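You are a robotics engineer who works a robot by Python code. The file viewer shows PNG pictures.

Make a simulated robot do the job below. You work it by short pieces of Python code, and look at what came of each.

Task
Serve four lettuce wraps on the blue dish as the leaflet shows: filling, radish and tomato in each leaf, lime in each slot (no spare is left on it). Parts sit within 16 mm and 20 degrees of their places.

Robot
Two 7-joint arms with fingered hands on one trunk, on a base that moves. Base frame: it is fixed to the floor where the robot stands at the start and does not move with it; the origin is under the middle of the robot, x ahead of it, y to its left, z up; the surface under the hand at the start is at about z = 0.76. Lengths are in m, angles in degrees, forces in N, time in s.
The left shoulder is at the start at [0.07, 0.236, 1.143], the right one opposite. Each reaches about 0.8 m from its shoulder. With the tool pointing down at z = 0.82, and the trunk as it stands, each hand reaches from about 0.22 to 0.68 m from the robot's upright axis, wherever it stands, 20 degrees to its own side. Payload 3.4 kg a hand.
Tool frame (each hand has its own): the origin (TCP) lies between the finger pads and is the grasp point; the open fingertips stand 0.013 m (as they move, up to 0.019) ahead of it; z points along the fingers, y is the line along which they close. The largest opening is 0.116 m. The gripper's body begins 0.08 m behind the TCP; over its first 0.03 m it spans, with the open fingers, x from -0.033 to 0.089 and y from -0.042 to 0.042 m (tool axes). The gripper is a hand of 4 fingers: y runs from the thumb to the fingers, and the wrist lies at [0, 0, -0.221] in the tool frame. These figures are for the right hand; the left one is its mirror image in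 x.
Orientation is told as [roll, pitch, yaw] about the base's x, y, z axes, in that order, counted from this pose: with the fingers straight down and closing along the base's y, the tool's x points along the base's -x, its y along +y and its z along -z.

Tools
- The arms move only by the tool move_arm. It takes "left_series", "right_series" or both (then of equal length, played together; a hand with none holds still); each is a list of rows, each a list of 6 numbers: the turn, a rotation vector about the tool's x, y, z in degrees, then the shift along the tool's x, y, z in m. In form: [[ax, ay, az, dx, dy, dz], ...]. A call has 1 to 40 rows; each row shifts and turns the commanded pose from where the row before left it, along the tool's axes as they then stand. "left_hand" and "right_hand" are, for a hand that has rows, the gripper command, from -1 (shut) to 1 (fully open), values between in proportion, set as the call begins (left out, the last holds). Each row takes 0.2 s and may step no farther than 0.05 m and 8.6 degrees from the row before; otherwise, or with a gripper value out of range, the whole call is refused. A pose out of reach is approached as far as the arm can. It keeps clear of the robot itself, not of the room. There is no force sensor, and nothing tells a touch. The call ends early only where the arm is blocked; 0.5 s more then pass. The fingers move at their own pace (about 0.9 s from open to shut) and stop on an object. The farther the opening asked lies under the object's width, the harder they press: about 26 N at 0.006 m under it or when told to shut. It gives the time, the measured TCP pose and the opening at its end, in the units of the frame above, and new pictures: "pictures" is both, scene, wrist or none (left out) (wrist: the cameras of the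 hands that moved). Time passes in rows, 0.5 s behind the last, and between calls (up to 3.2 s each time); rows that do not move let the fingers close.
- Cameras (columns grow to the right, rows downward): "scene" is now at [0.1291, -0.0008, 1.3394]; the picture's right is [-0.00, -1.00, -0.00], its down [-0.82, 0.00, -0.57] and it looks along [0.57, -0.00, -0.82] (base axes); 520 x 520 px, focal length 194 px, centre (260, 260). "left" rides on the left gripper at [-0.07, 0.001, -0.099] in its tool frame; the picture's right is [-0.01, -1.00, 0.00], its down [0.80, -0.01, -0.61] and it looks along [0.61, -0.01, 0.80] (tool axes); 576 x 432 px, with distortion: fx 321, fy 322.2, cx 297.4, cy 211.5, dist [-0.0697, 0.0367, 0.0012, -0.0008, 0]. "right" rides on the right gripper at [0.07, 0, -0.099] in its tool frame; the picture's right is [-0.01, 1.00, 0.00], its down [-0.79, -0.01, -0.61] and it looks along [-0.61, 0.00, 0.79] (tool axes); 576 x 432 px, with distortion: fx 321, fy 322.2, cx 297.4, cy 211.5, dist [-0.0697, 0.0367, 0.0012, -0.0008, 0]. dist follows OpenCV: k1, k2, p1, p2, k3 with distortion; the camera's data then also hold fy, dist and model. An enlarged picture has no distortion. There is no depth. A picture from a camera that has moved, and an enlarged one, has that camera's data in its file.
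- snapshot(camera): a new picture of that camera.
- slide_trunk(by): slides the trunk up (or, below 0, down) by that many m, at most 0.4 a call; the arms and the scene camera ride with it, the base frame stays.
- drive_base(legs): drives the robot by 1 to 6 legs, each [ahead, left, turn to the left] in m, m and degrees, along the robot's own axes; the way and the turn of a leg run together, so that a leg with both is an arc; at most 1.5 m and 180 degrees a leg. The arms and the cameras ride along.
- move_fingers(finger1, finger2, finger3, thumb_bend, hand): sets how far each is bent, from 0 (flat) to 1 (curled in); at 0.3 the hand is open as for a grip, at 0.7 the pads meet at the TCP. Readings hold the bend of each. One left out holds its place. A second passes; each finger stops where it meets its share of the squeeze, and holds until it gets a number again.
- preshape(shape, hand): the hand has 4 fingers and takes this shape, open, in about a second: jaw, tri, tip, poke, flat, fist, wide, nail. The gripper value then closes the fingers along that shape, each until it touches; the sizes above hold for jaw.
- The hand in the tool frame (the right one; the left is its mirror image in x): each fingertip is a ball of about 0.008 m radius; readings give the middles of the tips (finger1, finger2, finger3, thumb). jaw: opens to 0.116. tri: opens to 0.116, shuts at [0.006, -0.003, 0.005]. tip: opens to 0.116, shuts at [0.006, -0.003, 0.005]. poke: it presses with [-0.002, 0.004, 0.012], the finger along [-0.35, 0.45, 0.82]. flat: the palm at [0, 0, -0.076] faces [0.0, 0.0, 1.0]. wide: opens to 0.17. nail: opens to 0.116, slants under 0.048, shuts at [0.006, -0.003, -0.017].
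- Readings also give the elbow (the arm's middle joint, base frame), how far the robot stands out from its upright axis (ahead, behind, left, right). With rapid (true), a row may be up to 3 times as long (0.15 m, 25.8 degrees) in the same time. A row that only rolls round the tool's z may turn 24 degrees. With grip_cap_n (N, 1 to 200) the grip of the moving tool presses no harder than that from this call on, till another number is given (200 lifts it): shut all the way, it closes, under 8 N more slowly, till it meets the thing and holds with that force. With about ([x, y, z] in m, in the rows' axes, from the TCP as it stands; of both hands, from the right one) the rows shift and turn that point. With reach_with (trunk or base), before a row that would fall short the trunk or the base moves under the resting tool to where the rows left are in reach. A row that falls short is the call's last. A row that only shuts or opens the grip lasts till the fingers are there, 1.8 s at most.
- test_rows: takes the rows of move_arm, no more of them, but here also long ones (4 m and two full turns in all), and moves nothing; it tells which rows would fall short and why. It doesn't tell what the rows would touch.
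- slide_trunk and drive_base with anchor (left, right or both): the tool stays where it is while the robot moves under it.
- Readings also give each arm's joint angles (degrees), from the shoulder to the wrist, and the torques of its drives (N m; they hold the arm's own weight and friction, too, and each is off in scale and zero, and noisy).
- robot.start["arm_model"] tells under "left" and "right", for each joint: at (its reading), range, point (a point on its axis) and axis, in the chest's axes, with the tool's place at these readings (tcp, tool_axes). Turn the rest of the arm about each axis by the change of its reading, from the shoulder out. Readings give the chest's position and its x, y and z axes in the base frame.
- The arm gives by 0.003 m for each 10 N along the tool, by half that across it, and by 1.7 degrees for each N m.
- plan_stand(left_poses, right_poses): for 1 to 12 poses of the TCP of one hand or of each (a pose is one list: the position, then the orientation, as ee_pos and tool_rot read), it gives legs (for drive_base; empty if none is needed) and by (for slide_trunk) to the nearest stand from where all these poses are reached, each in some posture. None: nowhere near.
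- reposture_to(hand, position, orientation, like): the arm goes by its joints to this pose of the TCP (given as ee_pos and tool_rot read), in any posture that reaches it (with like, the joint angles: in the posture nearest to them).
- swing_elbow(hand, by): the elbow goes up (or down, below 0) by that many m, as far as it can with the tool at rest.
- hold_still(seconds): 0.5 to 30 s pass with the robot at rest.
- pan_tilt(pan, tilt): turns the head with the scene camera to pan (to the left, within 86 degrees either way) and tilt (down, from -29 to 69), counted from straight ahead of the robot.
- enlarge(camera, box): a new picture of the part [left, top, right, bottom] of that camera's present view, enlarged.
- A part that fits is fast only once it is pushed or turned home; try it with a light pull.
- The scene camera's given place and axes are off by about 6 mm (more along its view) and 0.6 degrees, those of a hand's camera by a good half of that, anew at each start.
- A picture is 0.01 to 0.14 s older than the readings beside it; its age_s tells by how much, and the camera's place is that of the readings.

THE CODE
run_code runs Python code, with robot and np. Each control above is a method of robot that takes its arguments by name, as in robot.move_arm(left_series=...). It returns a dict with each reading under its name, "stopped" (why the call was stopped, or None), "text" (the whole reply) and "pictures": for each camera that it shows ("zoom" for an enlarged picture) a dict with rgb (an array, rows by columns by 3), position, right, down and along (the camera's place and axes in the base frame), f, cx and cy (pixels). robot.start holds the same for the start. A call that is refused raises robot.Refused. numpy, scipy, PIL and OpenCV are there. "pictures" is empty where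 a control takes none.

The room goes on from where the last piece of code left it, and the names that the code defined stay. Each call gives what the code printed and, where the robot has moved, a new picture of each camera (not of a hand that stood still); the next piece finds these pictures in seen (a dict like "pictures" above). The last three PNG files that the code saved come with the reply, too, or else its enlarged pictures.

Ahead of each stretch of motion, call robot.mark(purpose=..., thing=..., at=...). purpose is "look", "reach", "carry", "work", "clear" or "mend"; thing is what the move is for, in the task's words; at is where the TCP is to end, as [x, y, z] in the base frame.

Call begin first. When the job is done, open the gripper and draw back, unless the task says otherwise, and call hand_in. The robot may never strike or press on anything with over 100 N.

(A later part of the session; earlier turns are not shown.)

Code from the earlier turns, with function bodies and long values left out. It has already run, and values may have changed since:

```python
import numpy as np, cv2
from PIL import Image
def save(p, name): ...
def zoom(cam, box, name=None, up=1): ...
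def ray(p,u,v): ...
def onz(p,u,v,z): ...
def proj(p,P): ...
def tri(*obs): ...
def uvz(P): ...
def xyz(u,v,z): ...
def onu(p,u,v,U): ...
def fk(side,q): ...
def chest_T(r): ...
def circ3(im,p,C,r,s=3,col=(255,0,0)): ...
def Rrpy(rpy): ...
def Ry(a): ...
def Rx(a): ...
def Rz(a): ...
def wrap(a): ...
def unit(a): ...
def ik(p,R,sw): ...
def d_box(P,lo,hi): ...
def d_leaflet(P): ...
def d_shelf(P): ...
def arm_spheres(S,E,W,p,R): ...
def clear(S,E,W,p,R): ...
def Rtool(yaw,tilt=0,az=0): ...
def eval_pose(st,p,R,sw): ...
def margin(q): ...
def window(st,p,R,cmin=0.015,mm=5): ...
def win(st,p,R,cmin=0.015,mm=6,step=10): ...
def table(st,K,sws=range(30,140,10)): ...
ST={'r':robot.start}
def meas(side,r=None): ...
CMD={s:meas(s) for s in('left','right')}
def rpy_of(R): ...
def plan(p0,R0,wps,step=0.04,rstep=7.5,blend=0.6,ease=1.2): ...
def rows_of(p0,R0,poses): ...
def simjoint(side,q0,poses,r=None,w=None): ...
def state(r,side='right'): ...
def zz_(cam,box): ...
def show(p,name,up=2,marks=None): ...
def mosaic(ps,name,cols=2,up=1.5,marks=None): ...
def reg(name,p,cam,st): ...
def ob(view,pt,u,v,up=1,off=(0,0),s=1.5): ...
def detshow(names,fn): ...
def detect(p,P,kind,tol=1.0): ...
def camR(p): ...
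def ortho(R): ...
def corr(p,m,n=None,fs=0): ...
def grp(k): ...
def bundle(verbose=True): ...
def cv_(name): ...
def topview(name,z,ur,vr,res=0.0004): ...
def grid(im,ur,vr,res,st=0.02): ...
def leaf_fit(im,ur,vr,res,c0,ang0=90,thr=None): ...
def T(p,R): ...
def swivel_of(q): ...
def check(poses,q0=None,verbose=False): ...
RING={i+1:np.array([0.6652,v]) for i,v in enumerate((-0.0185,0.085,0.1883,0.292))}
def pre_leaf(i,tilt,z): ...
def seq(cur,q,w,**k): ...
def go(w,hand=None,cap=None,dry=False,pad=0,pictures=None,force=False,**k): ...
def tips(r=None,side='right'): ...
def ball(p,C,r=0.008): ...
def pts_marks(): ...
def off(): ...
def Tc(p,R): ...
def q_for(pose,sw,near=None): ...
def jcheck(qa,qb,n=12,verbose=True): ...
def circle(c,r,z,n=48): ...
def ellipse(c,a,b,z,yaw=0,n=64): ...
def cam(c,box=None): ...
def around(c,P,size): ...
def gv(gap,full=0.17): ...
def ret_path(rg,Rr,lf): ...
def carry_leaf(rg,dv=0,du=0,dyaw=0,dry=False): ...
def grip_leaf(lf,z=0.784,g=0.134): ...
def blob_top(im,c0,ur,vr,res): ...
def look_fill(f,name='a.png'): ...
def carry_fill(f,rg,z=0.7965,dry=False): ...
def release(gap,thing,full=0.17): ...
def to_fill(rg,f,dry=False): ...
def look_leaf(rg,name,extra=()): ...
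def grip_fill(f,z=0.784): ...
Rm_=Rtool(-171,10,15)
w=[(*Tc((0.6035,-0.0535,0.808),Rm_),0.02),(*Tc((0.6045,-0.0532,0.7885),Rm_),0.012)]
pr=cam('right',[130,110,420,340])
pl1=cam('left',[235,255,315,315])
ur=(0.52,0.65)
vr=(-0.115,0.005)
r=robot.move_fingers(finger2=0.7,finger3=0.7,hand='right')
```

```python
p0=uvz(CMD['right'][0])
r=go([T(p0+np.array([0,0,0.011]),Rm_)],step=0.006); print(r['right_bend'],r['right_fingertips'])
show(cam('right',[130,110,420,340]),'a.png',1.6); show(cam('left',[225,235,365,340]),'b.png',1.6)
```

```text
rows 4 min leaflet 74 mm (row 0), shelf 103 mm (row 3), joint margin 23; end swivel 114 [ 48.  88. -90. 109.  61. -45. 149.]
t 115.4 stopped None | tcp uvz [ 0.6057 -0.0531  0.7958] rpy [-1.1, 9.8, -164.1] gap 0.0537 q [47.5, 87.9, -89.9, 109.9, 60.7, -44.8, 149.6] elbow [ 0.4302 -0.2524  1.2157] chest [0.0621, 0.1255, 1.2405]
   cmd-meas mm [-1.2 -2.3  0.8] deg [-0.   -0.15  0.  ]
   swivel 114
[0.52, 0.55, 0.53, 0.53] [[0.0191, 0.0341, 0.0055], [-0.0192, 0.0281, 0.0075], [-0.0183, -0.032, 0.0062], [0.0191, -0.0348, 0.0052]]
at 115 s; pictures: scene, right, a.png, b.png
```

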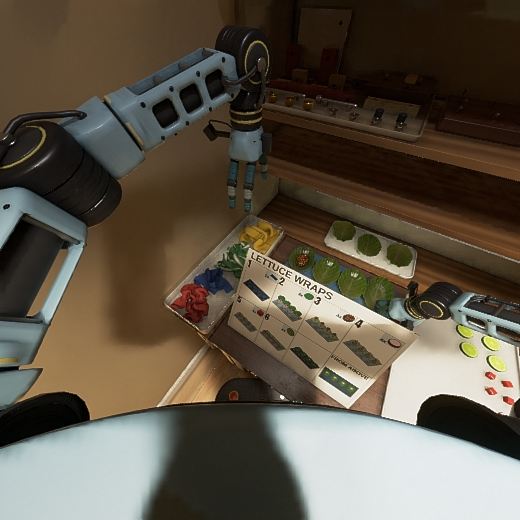

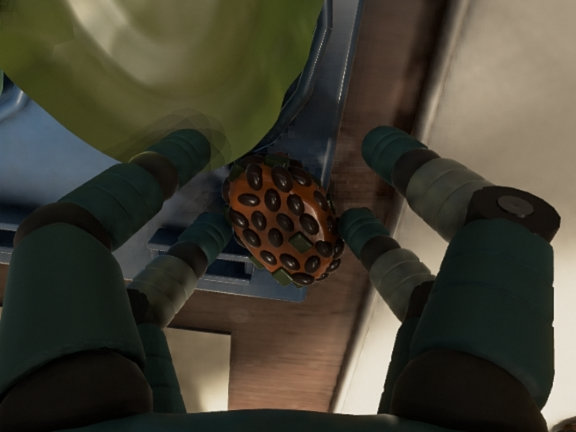

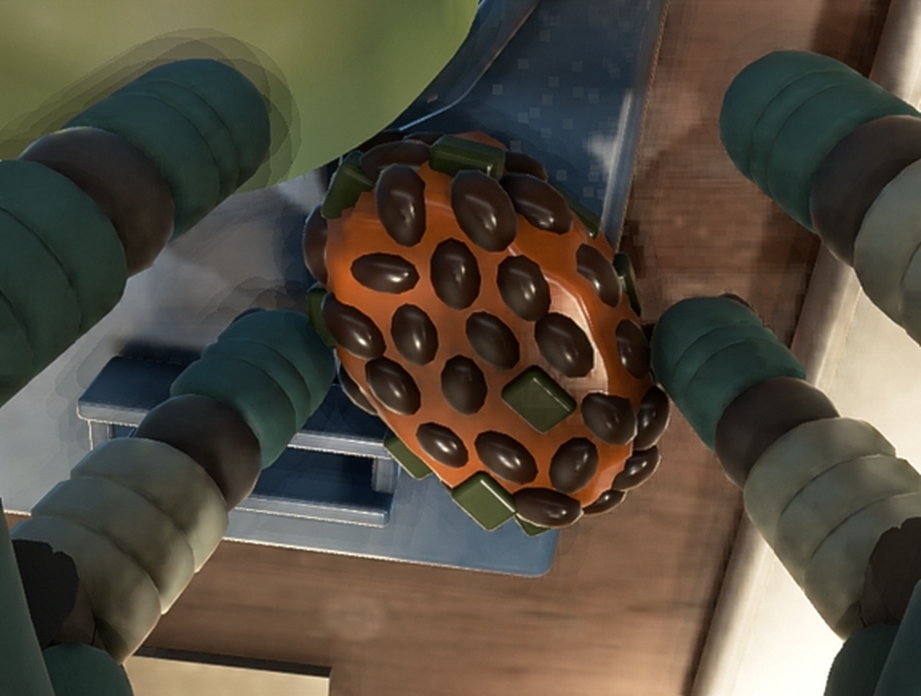

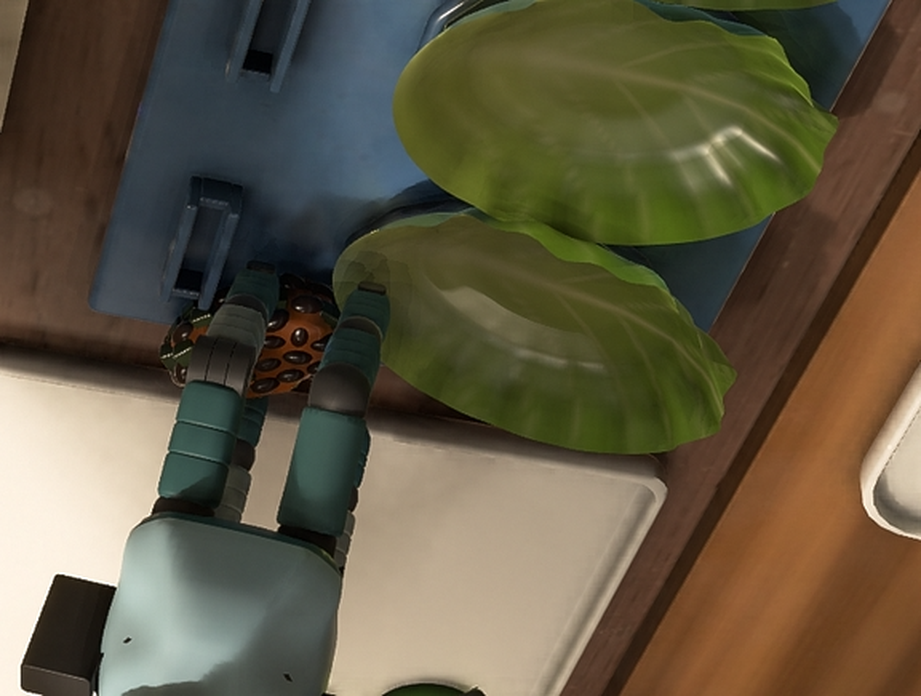

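```python
pr2=cam('right',[130,110,420,340])
G0=onz(pr,707/2,531/2,0.7909); print(uvz(G0), proj(pr2,G0)*1.6)
for z in (0.7909,0.794,0.797,0.80): print(z,uvz(onz(pr2,538/1.6,398/1.6,z)))
# scale from bean pattern
a=[(707,531),(495,392),(647,667),(618,295)]; b=[(538,398),(384,272),(484,501),(483,209)]
for z in (0.7909,0.795,0.80):
    A_=np.array([uvz(onz(pr,u/2,v/2,0.7909)) for u,v in a]); B_=np.array([uvz(onz(pr2,u/1.6,v/1.6,z)) for u,v in b])
    print(z,np.std(B_[:,:2],0)/np.std(A_[:,:2],0),(B_-A_).mean(0))
print(ST['r']['right_joint torques'])
```

```text
[ 0.5826 -0.0647  0.7909] [[560.3041 409.1215]]
0.7909 [ 0.584  -0.0613  0.7909]
0.794 [ 0.586  -0.0611  0.794 ]
0.797 [ 0.5879 -0.0608  0.797 ]
0.8 [ 0.5898 -0.0606  0.8   ]
0.7909 [1.0351 0.9167] [0.0025 0.003  0.    ]
0.795 [0.9978 0.8836] [0.0049 0.003  0.0041]
0.8 [0.9523 0.8433] [0.0078 0.003  0.0091]
[3.59, 6.19, 3.89, 0.86, 0.04, 0.08, -0.07]
at 115 s; pictures: 309_zoom.png
```

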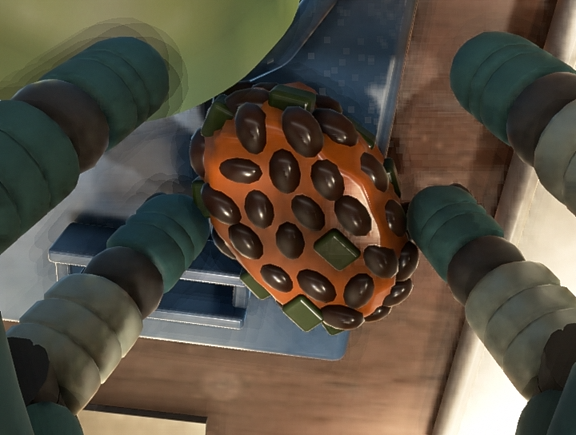

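```python
r=robot.move_fingers(finger2=0.515,finger3=0.515,hand='right'); state(r)
t=np.array([uvz(x) for x in tips()]); mid=(t[1]+t[2])/2; print(t,mid)
d=np.array([0.5883,-0.0535,0.780])-mid; print(d)
r=go([T(uvz(CMD['right'][0])+d,Rm_)],step=0.006,cap=14); print([uvz(x) for x in tips()])
r=robot.move_fingers(finger2=0.7,finger3=0.7,hand='right'); state(r); print(r['right_bend'],r['right_fingertips'],[uvz(t) for t in tips()])
pr=cam('right',[130,110,420,340]); show(pr,'a.png',1.6); show(cam('left',[225,235,365,340]),'b.png',1.6)
```

```text
t 116.3 stopped None | tcp uvz [ 0.6056 -0.0529  0.7961] rpy [-1.1, 9.8, -164.1] gap 0.0537 q [47.5, 88.0, -89.9, 109.9, 60.8, -44.8, 149.6] elbow [ 0.4332 -0.255   1.2141] chest [0.0619, 0.1256, 1.2405]
   cmd-meas mm [-1.  -2.5  0.5] deg [-0.   -0.15  0.  ]
[[ 0.6305 -0.0834  0.7933]
 [ 0.5934 -0.0888  0.7845]
 [ 0.5819 -0.0213  0.7882]
 [ 0.6195 -0.0154  0.7949]] [ 0.5876 -0.055   0.7863]
[ 0.0007  0.0015 -0.0063]
rows 3 min leaflet 74 mm (row 2), shelf 104 mm (row 0), joint margin 22; end swivel 114 [ 47.  86. -90. 108.  60. -44. 150.]
t 117.2 stopped None | tcp uvz [ 0.6067 -0.0519  0.7915] rpy [-1.1, 9.8, -164.1] gap 0.0537 q [47.2, 87.1, -90.1, 108.9, 60.5, -44.2, 149.7] elbow [ 0.4329 -0.2507  1.2119] chest [0.0619, 0.1257, 1.2405]
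   cmd-meas mm [-1.5 -1.9 -1.2] deg [-0.   -0.15  0.  ]
   swivel 114
[array([ 0.6316, -0.0824,  0.7887]), array([ 0.5945, -0.0878,  0.7799]), array([ 0.583 , -0.0203,  0.7836]), array([ 0.6207, -0.0144,  0.7903])]
t 118.4 stopped None | tcp uvz [ 0.6065 -0.0522  0.7913] rpy [-1.2, 9.8, -164.1] gap 0.054 q [47.1, 87.1, -90.1, 108.8, 60.6, -44.2, 149.6] elbow [ 0.4329 -0.2507  1.2119] chest [0.0618, 0.1255, 1.2405]
   cmd-meas mm [-1.3 -1.7 -1. ] deg [-0.1  -0.18 -0.02]
[0.52, 0.56, 0.54, 0.53] [[0.0191, 0.0341, 0.0055], [-0.0192, 0.027, 0.007], [-0.0194, -0.0313, 0.0069], [0.0196, -0.0352, 0.0045]] [array([ 0.6314, -0.0827,  0.7884]), array([ 0.5932, -0.0814,  0.7806]), array([ 0.5838, -0.0239,  0.7818]), array([ 0.6207, -0.0142,  0.7909])]
at 119 s; pictures: scene, right, a.png, b.png
```

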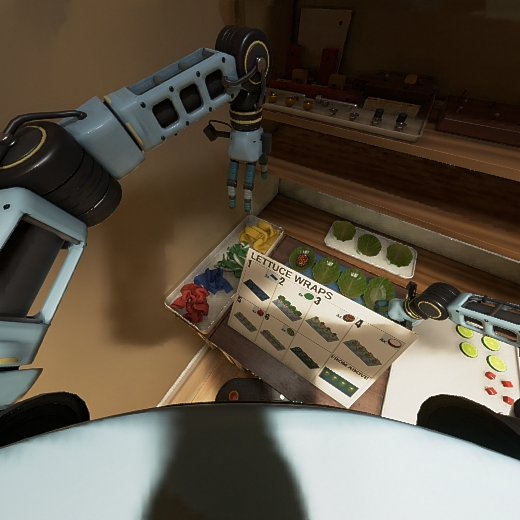

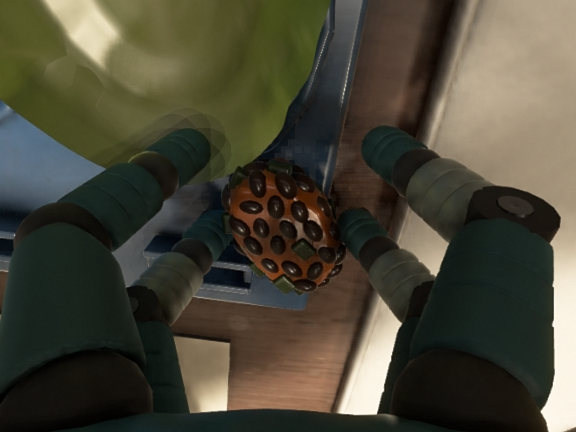

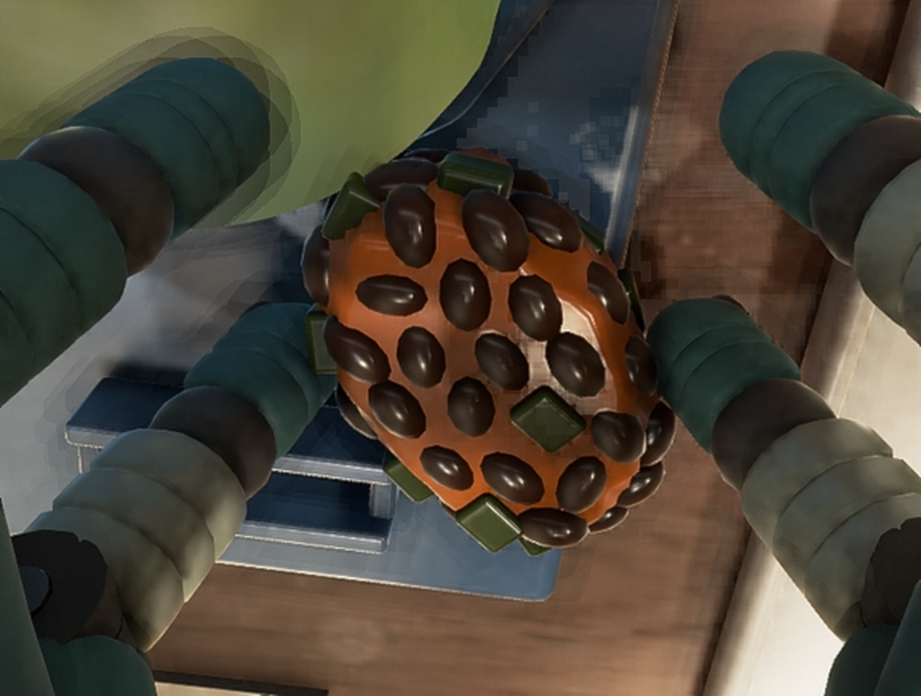

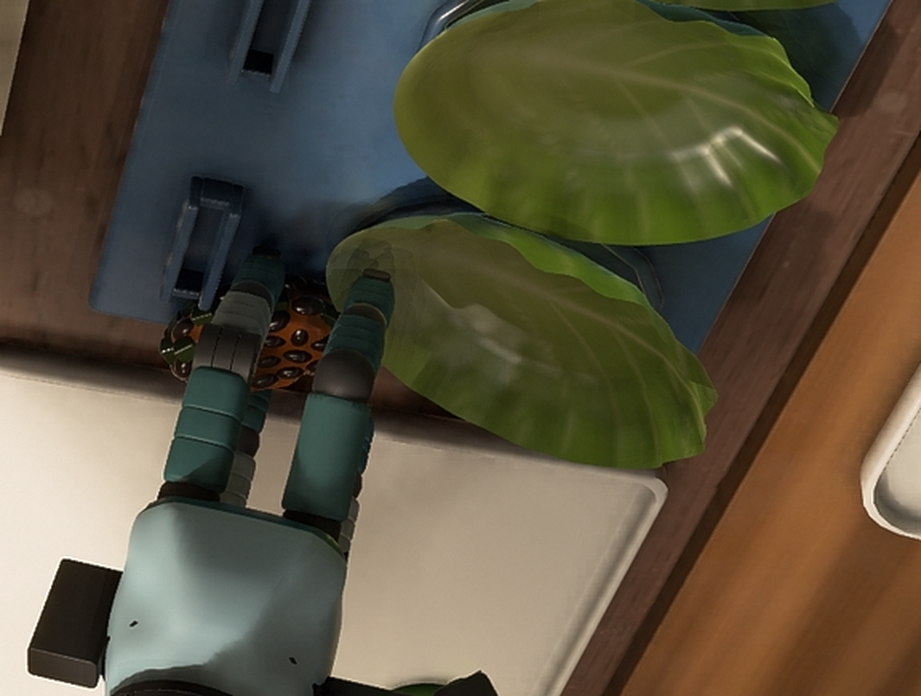

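```python
p0=uvz(CMD['right'][0])
r=go([T(p0+np.array([0,-0.002,0.012]),Rm_)],step=0.007); print(r['right_bend'],r['right_fingertips'])
pr2=cam('right',[130,110,420,340]); show(pr2,'a.png',1.6); show(cam('left',[225,235,365,340]),'b.png',1.6)
```

```text
rows 3 min leaflet 75 mm (row 0), shelf 100 mm (row 2), joint margin 22; end swivel 114 [ 48.  88. -90. 110.  61. -45. 149.]
t 119.5 stopped None | tcp uvz [ 0.6033 -0.0547  0.8016] rpy [-1.1, 9.8, -164.0] gap 0.0537 q [47.6, 89.0, -89.4, 110.8, 61.4, -45.3, 149.0] elbow [ 0.4285 -0.2582  1.2203] chest [0.0618, 0.1256, 1.2405]
   cmd-meas mm [ 1.9 -1.1  0.7] deg [-0.   -0.15 -0.1 ]
   swivel 114
[0.52, 0.56, 0.53, 0.53] [[0.0191, 0.0341, 0.0055], [-0.0192, 0.027, 0.007], [-0.0187, -0.0304, 0.0083], [0.0193, -0.0339, 0.0051]]
at 120 s; pictures: scene, right, a.png, b.png
```

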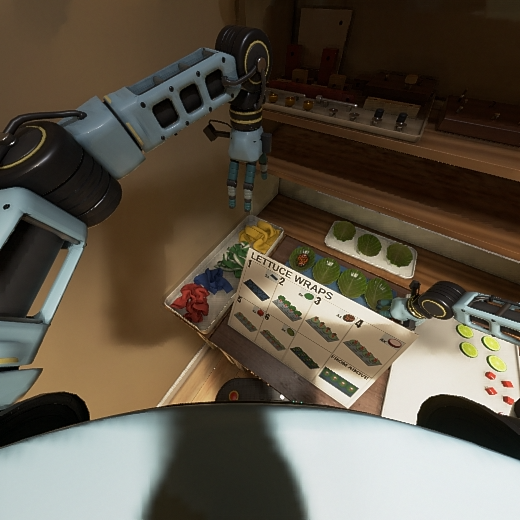

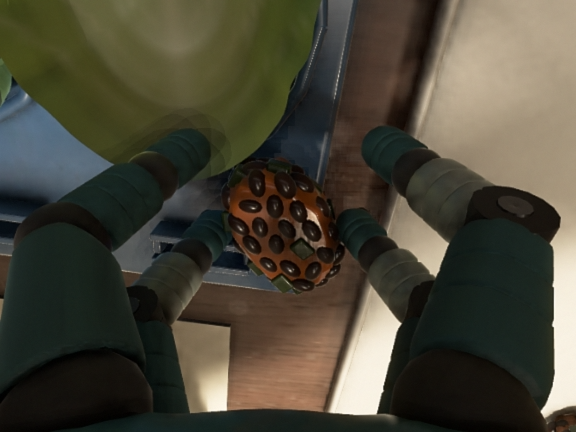

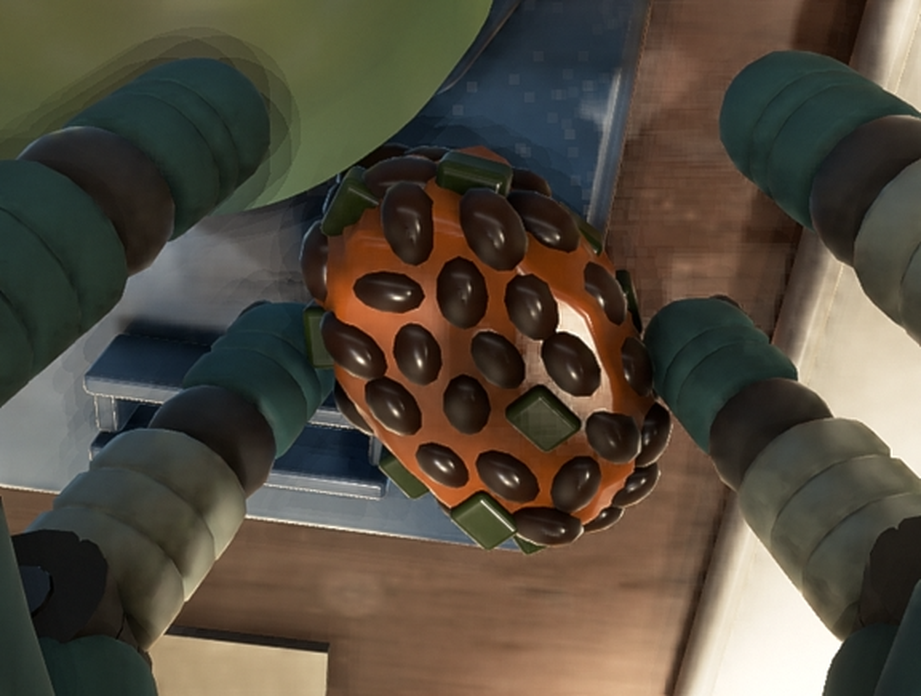

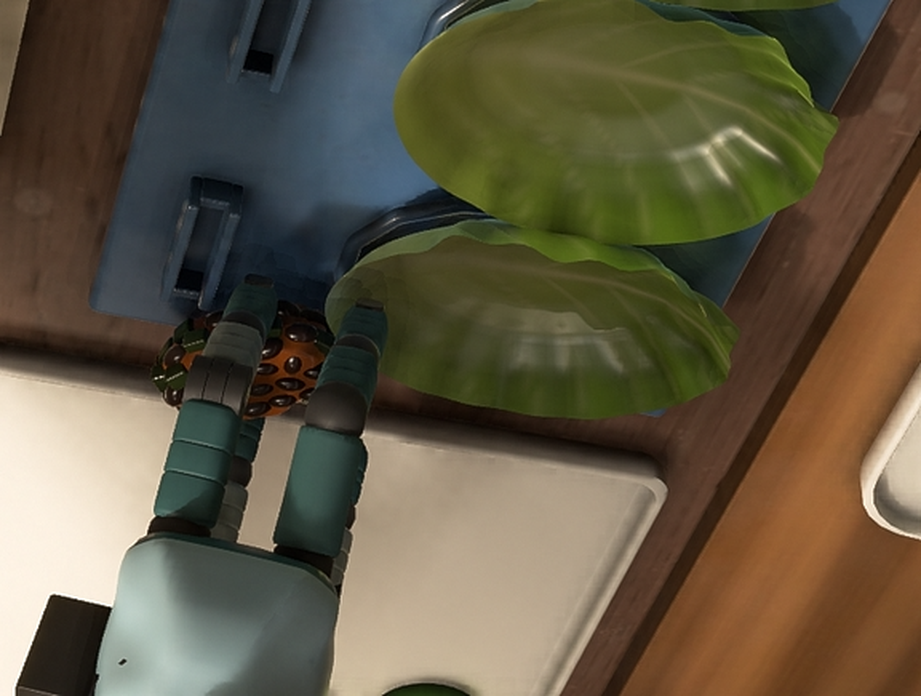

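```python
r=go([T(uvz(CMD['right'][0])+np.array([0,0,0.033]),Rm_)],step=0.015); print(r['right_bend'],r['right_fingertips'])
pr3=cam('right',[130,110,420,340]); show(pr3,'a.png',1.6)
pA=cam('left',[225,195,375,330]); pB=cam('scene',[330,250,430,350])
ur=(0.58,0.75);vr=(-0.09,0.15)
Image.fromarray(np.concatenate([grid(topview(x,0.798,ur,vr,0.0003),ur,vr,0.0003,0.02) for x in (pA,pB)],1)).save('b.png')
show(pA,'c.png',1.6,[ellipse(RING[1],0.066,0.0495,0.799)])
```

```text
rows 4 min leaflet 77 mm (row 0), shelf 91 mm (row 3), joint margin 23; end swivel 111 [ 50.  92. -87. 115.  64. -49. 147.]
t 120.8 stopped None | tcp uvz [ 0.6035 -0.0564  0.8335] rpy [-1.1, 9.9, -164.1] gap 0.0537 q [49.2, 93.3, -86.8, 115.3, 64.5, -48.7, 146.9] elbow [ 0.4182 -0.2657  1.2336] chest [0.0619, 0.1256, 1.2405]
   cmd-meas mm [1.7 0.5 1.8] deg [-0.03 -0.05  0.  ]
   swivel 112
[0.52, 0.57, 0.54, 0.53] [[0.0191, 0.0341, 0.0055], [-0.0192, 0.027, 0.007], [-0.0187, -0.0304, 0.0083], [0.0193, -0.0339, 0.0051]]
at 121 s; pictures: scene, right, a.png, b.png, c.png
```

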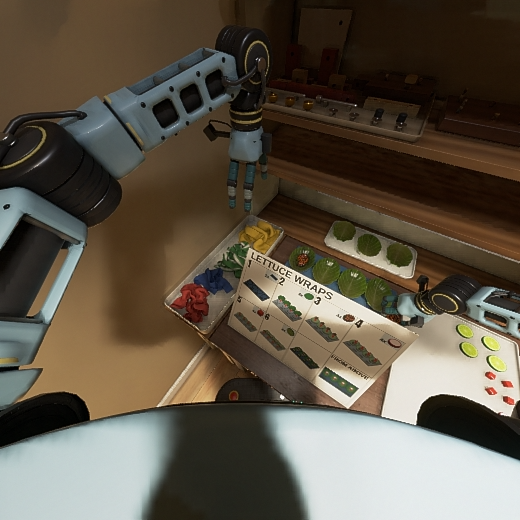

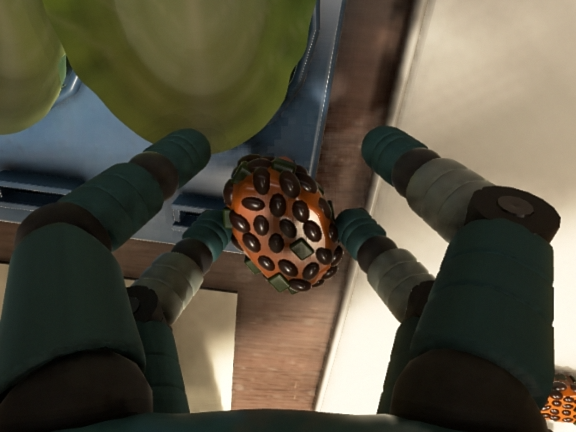

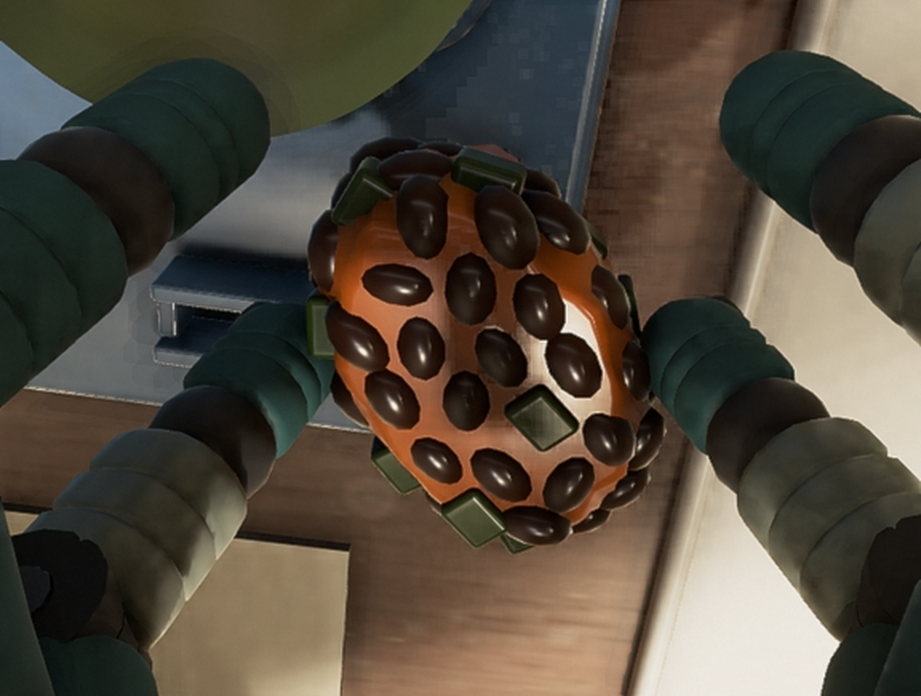

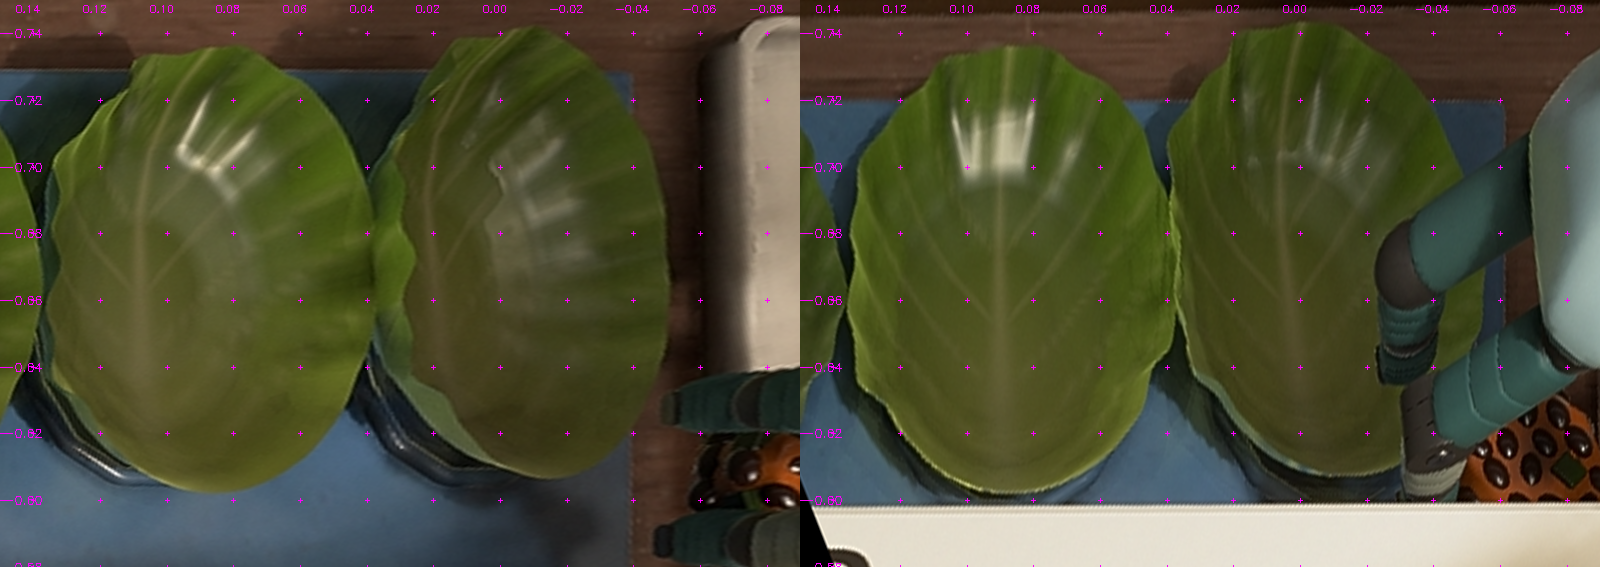

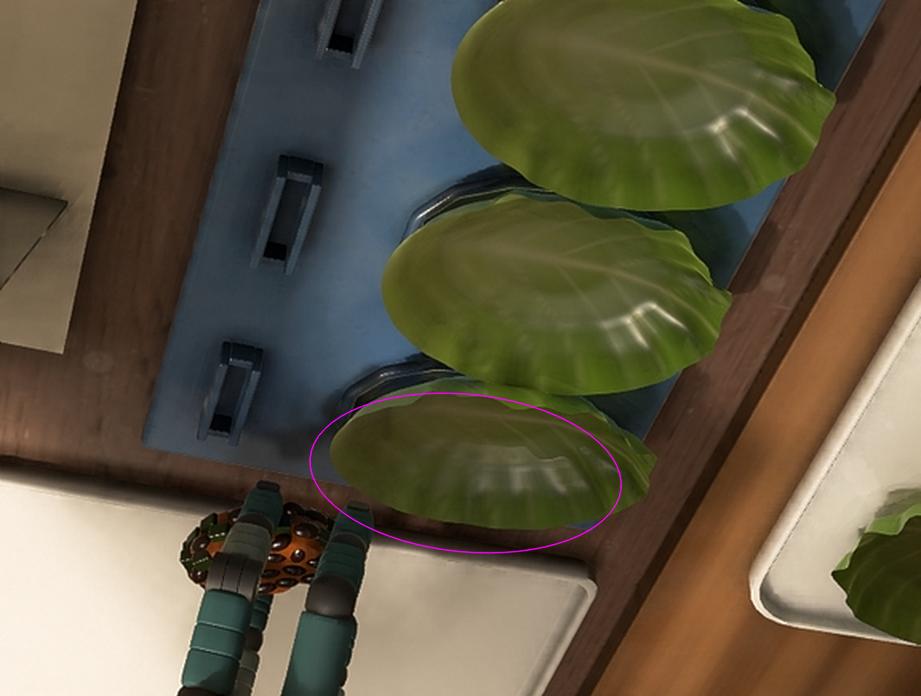

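```python
robot.mark(purpose='mend',thing='filling, onto the tray for a proper grip',at=list(xyz(0.60,-0.17,0.789)))
t=np.array([uvz(x) for x in tips()]); mid=(t[1]+t[2])/2; pc=uvz(CMD['right'][0])
d=np.array([0.585,-0.17,0.7795])-mid
r=go([T(pc+np.array([0,-0.085,-0.015]),Rm_),(*T(pc+d+np.array([0,0,0.012]),Rm_),0.025),(*T(pc+d,Rm_),0.01)],blend=0.45); print([uvz(x) for x in tips()])
pr3=cam('right',[130,110,420,340]); show(pr3,'a.png',1.6)
```

```text
rows 6 min leaflet 89 mm (row 0), shelf 91 mm (row 0), joint margin 27; end swivel 130 [ 44.  98. -95. 103.  75. -31. 128.]
t 122.4 stopped None | tcp uvz [ 0.6036 -0.1686  0.7908] rpy [-1.1, 9.8, -164.1] gap 0.0537 q [46.9, 98.8, -97.6, 102.8, 75.9, -30.7, 126.9] elbow [ 0.3975 -0.2787  1.2444] chest [0.0619, 0.1252, 1.2402]
   cmd-meas mm [ 0.5 -0.   1.2] deg [-0.   -0.15  0.  ]
   swivel 130
[array([ 0.6285, -0.1991,  0.788 ]), array([ 0.5904, -0.1979,  0.7801]), array([ 0.582 , -0.1411,  0.78  ]), array([ 0.6179, -0.132 ,  0.7897])]
at 122 s; pictures: scene, right, a.png
```

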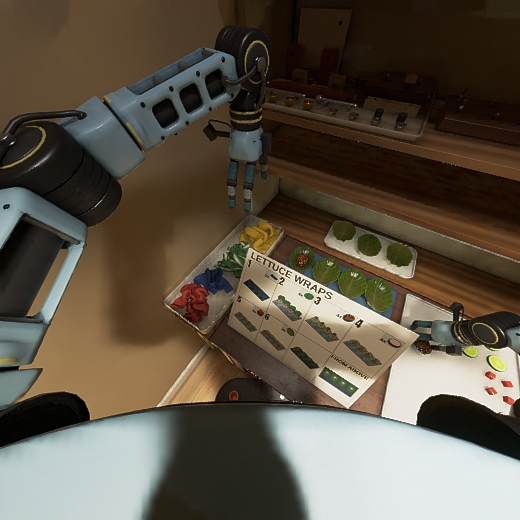

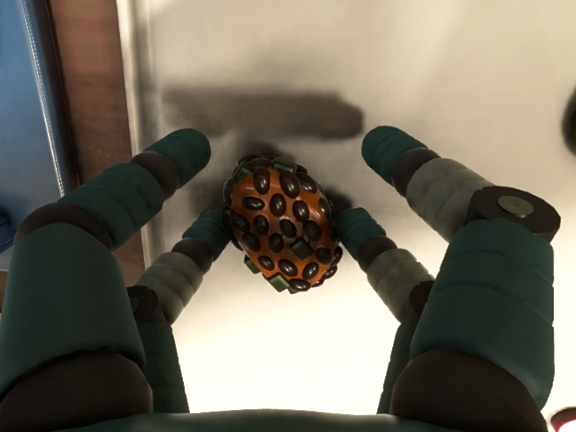

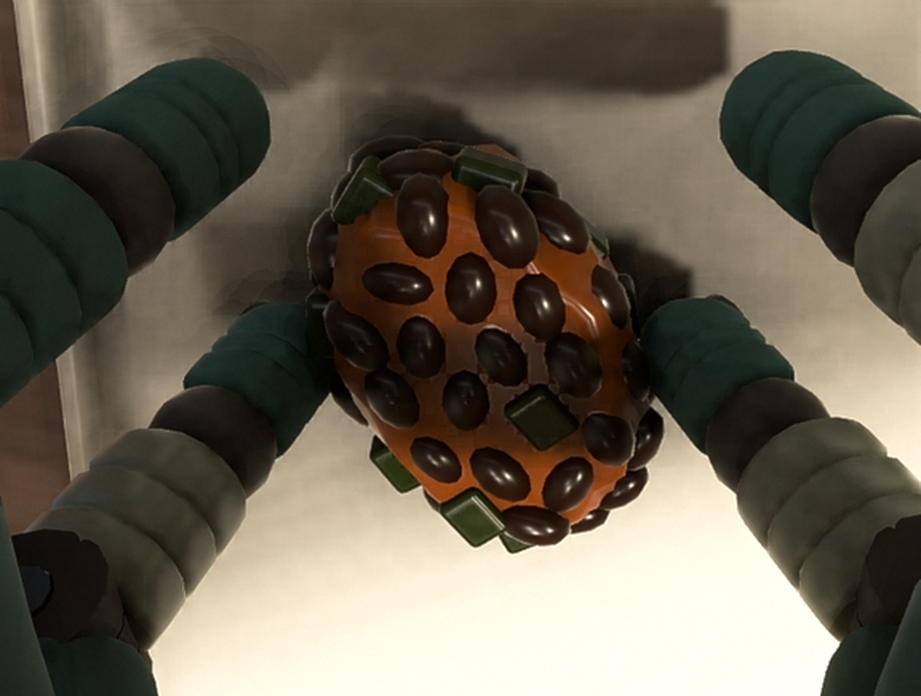

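```python
import inspect
pl=around('left',xyz(0.64,-0.05,0.79),0.32); pr=cam('right'); ps_=around('scene',xyz(0.64,-0.05,0.79),0.32)
show(pl,'a.png',2); show(pr,'b.png',2); show(ps_,'c.png',2)
```

```text
at 122 s; pictures: a.png, b.png, c.png
```

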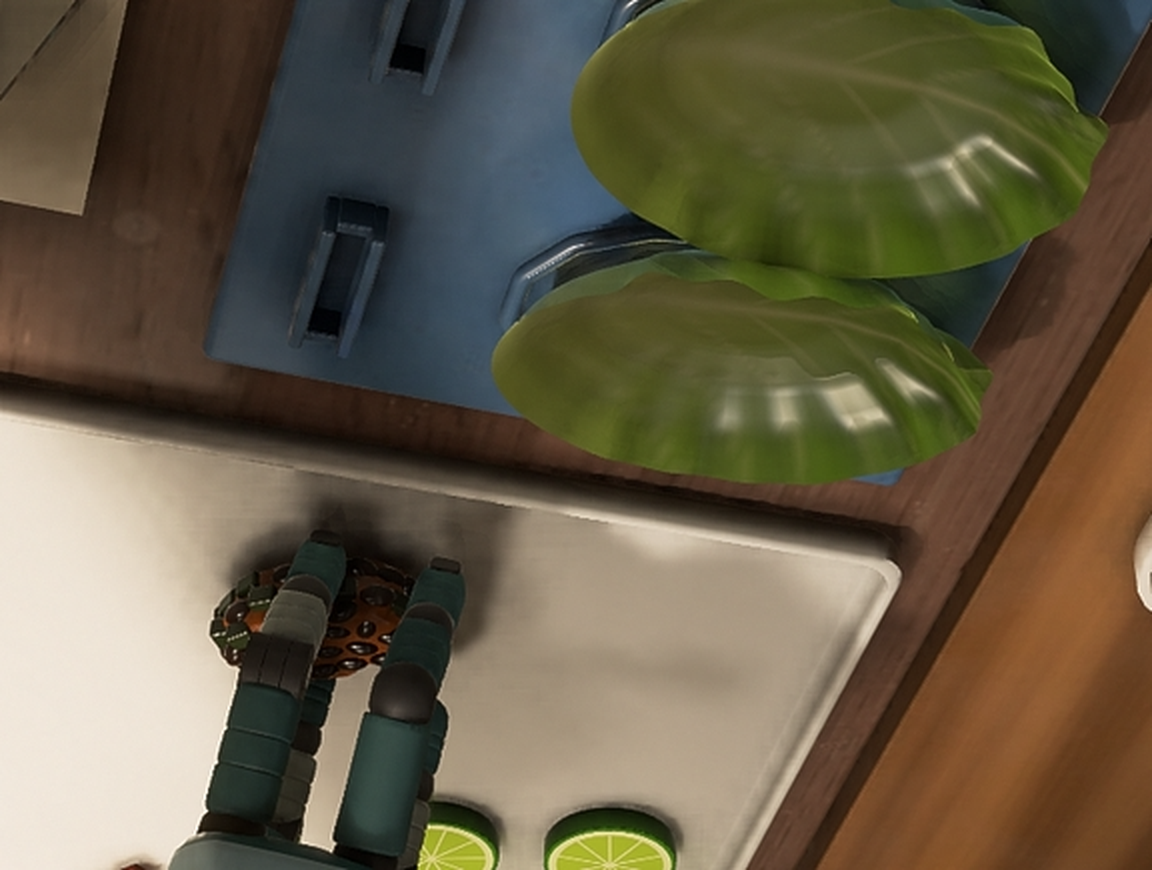

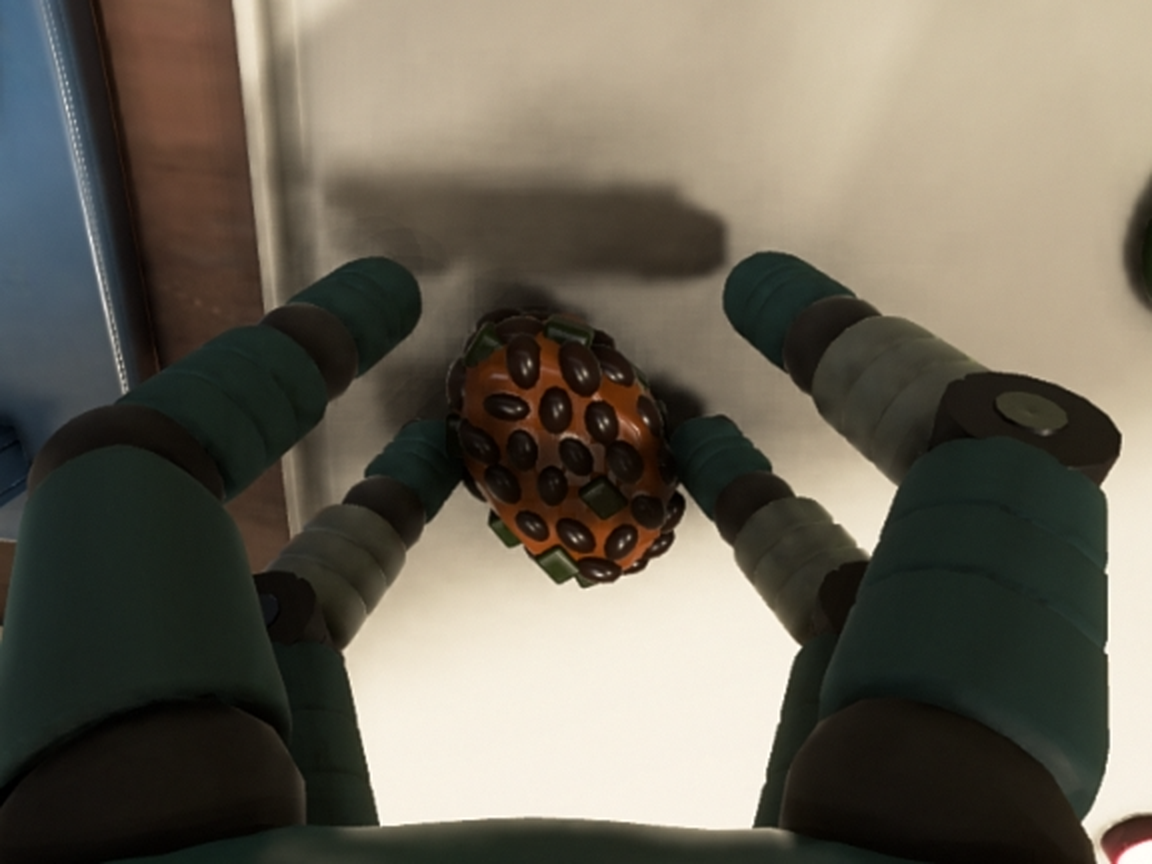

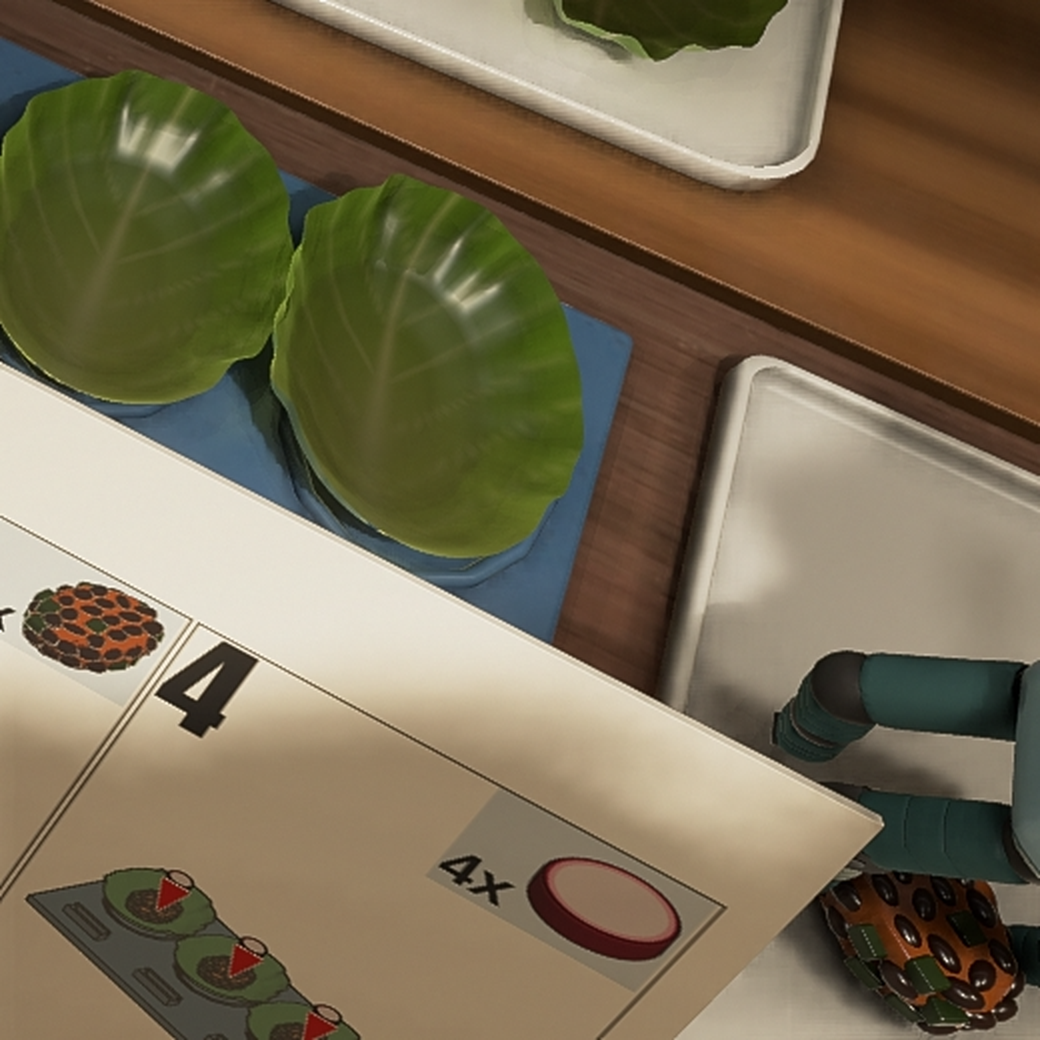

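```python
print(ST['r']['right_fingertips'],[uvz(t) for t in tips()])
robot.mark(purpose='mend',thing='filling',at=list(meas('right')[0]))
r=go([CMD['right']],hand=gv(0.060),cap=200,ease=0.01)
print(r['right_fingertips'],[uvz(t) for t in tips()])
p=cam('right'); ur=(0.53,0.64); vr=(-0.225,-0.115)
im=topview(p,0.781,ur,vr,0.0002)
pl=around('left',xyz(0.586,-0.17,0.78),0.12)
Image.fromarray(grid(im,ur,vr,0.0002,0.01)).resize((880,880)).save('a.png')
show(pl,'b.png',2,[ellipse((0.586,-0.1695),0.032,0.0215,0.778,24)])
show(p,'c.png',2,[ellipse((0.586,-0.1695),0.032,0.0215,0.778,24)])
```

```text
[[0.0191, 0.0341, 0.0055], [-0.0192, 0.027, 0.007], [-0.0187, -0.0304, 0.0083], [0.0193, -0.0339, 0.0051]] [array([ 0.6285, -0.1991,  0.788 ]), array([ 0.5904, -0.1979,  0.7801]), array([ 0.582 , -0.1411,  0.78  ]), array([ 0.6179, -0.132 ,  0.7897])]
rows 1 min leaflet 148 mm (row 0), shelf 106 mm (row 0), joint margin 41; end swivel 129 [ 47.  98. -97. 103.  75. -31. 128.]
t 123.7 stopped None | tcp uvz [ 0.6035 -0.1683  0.7908] rpy [-1.1, 9.8, -164.1] gap 0.0617 q [46.9, 98.8, -97.6, 102.8, 75.8, -30.8, 127.0] elbow [ 0.3975 -0.2787  1.2444] chest [0.0619, 0.1252, 1.2402]
   cmd-meas mm [ 0.6 -0.3  1.2] deg [-0.   -0.15  0.  ]
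   swivel 130
[[0.0187, 0.039, 0.0055], [-0.0189, 0.0391, 0.005], [-0.0188, -0.0386, 0.0052], [0.0189, -0.0381, 0.0045]] [array([ 0.6288, -0.2037,  0.7878]), array([ 0.5921, -0.2096,  0.7819]), array([ 0.5799, -0.1328,  0.7832]), array([ 0.6166, -0.1276,  0.7903])]
at 124 s; pictures: scene, right, a.png, b.png, c.png
```

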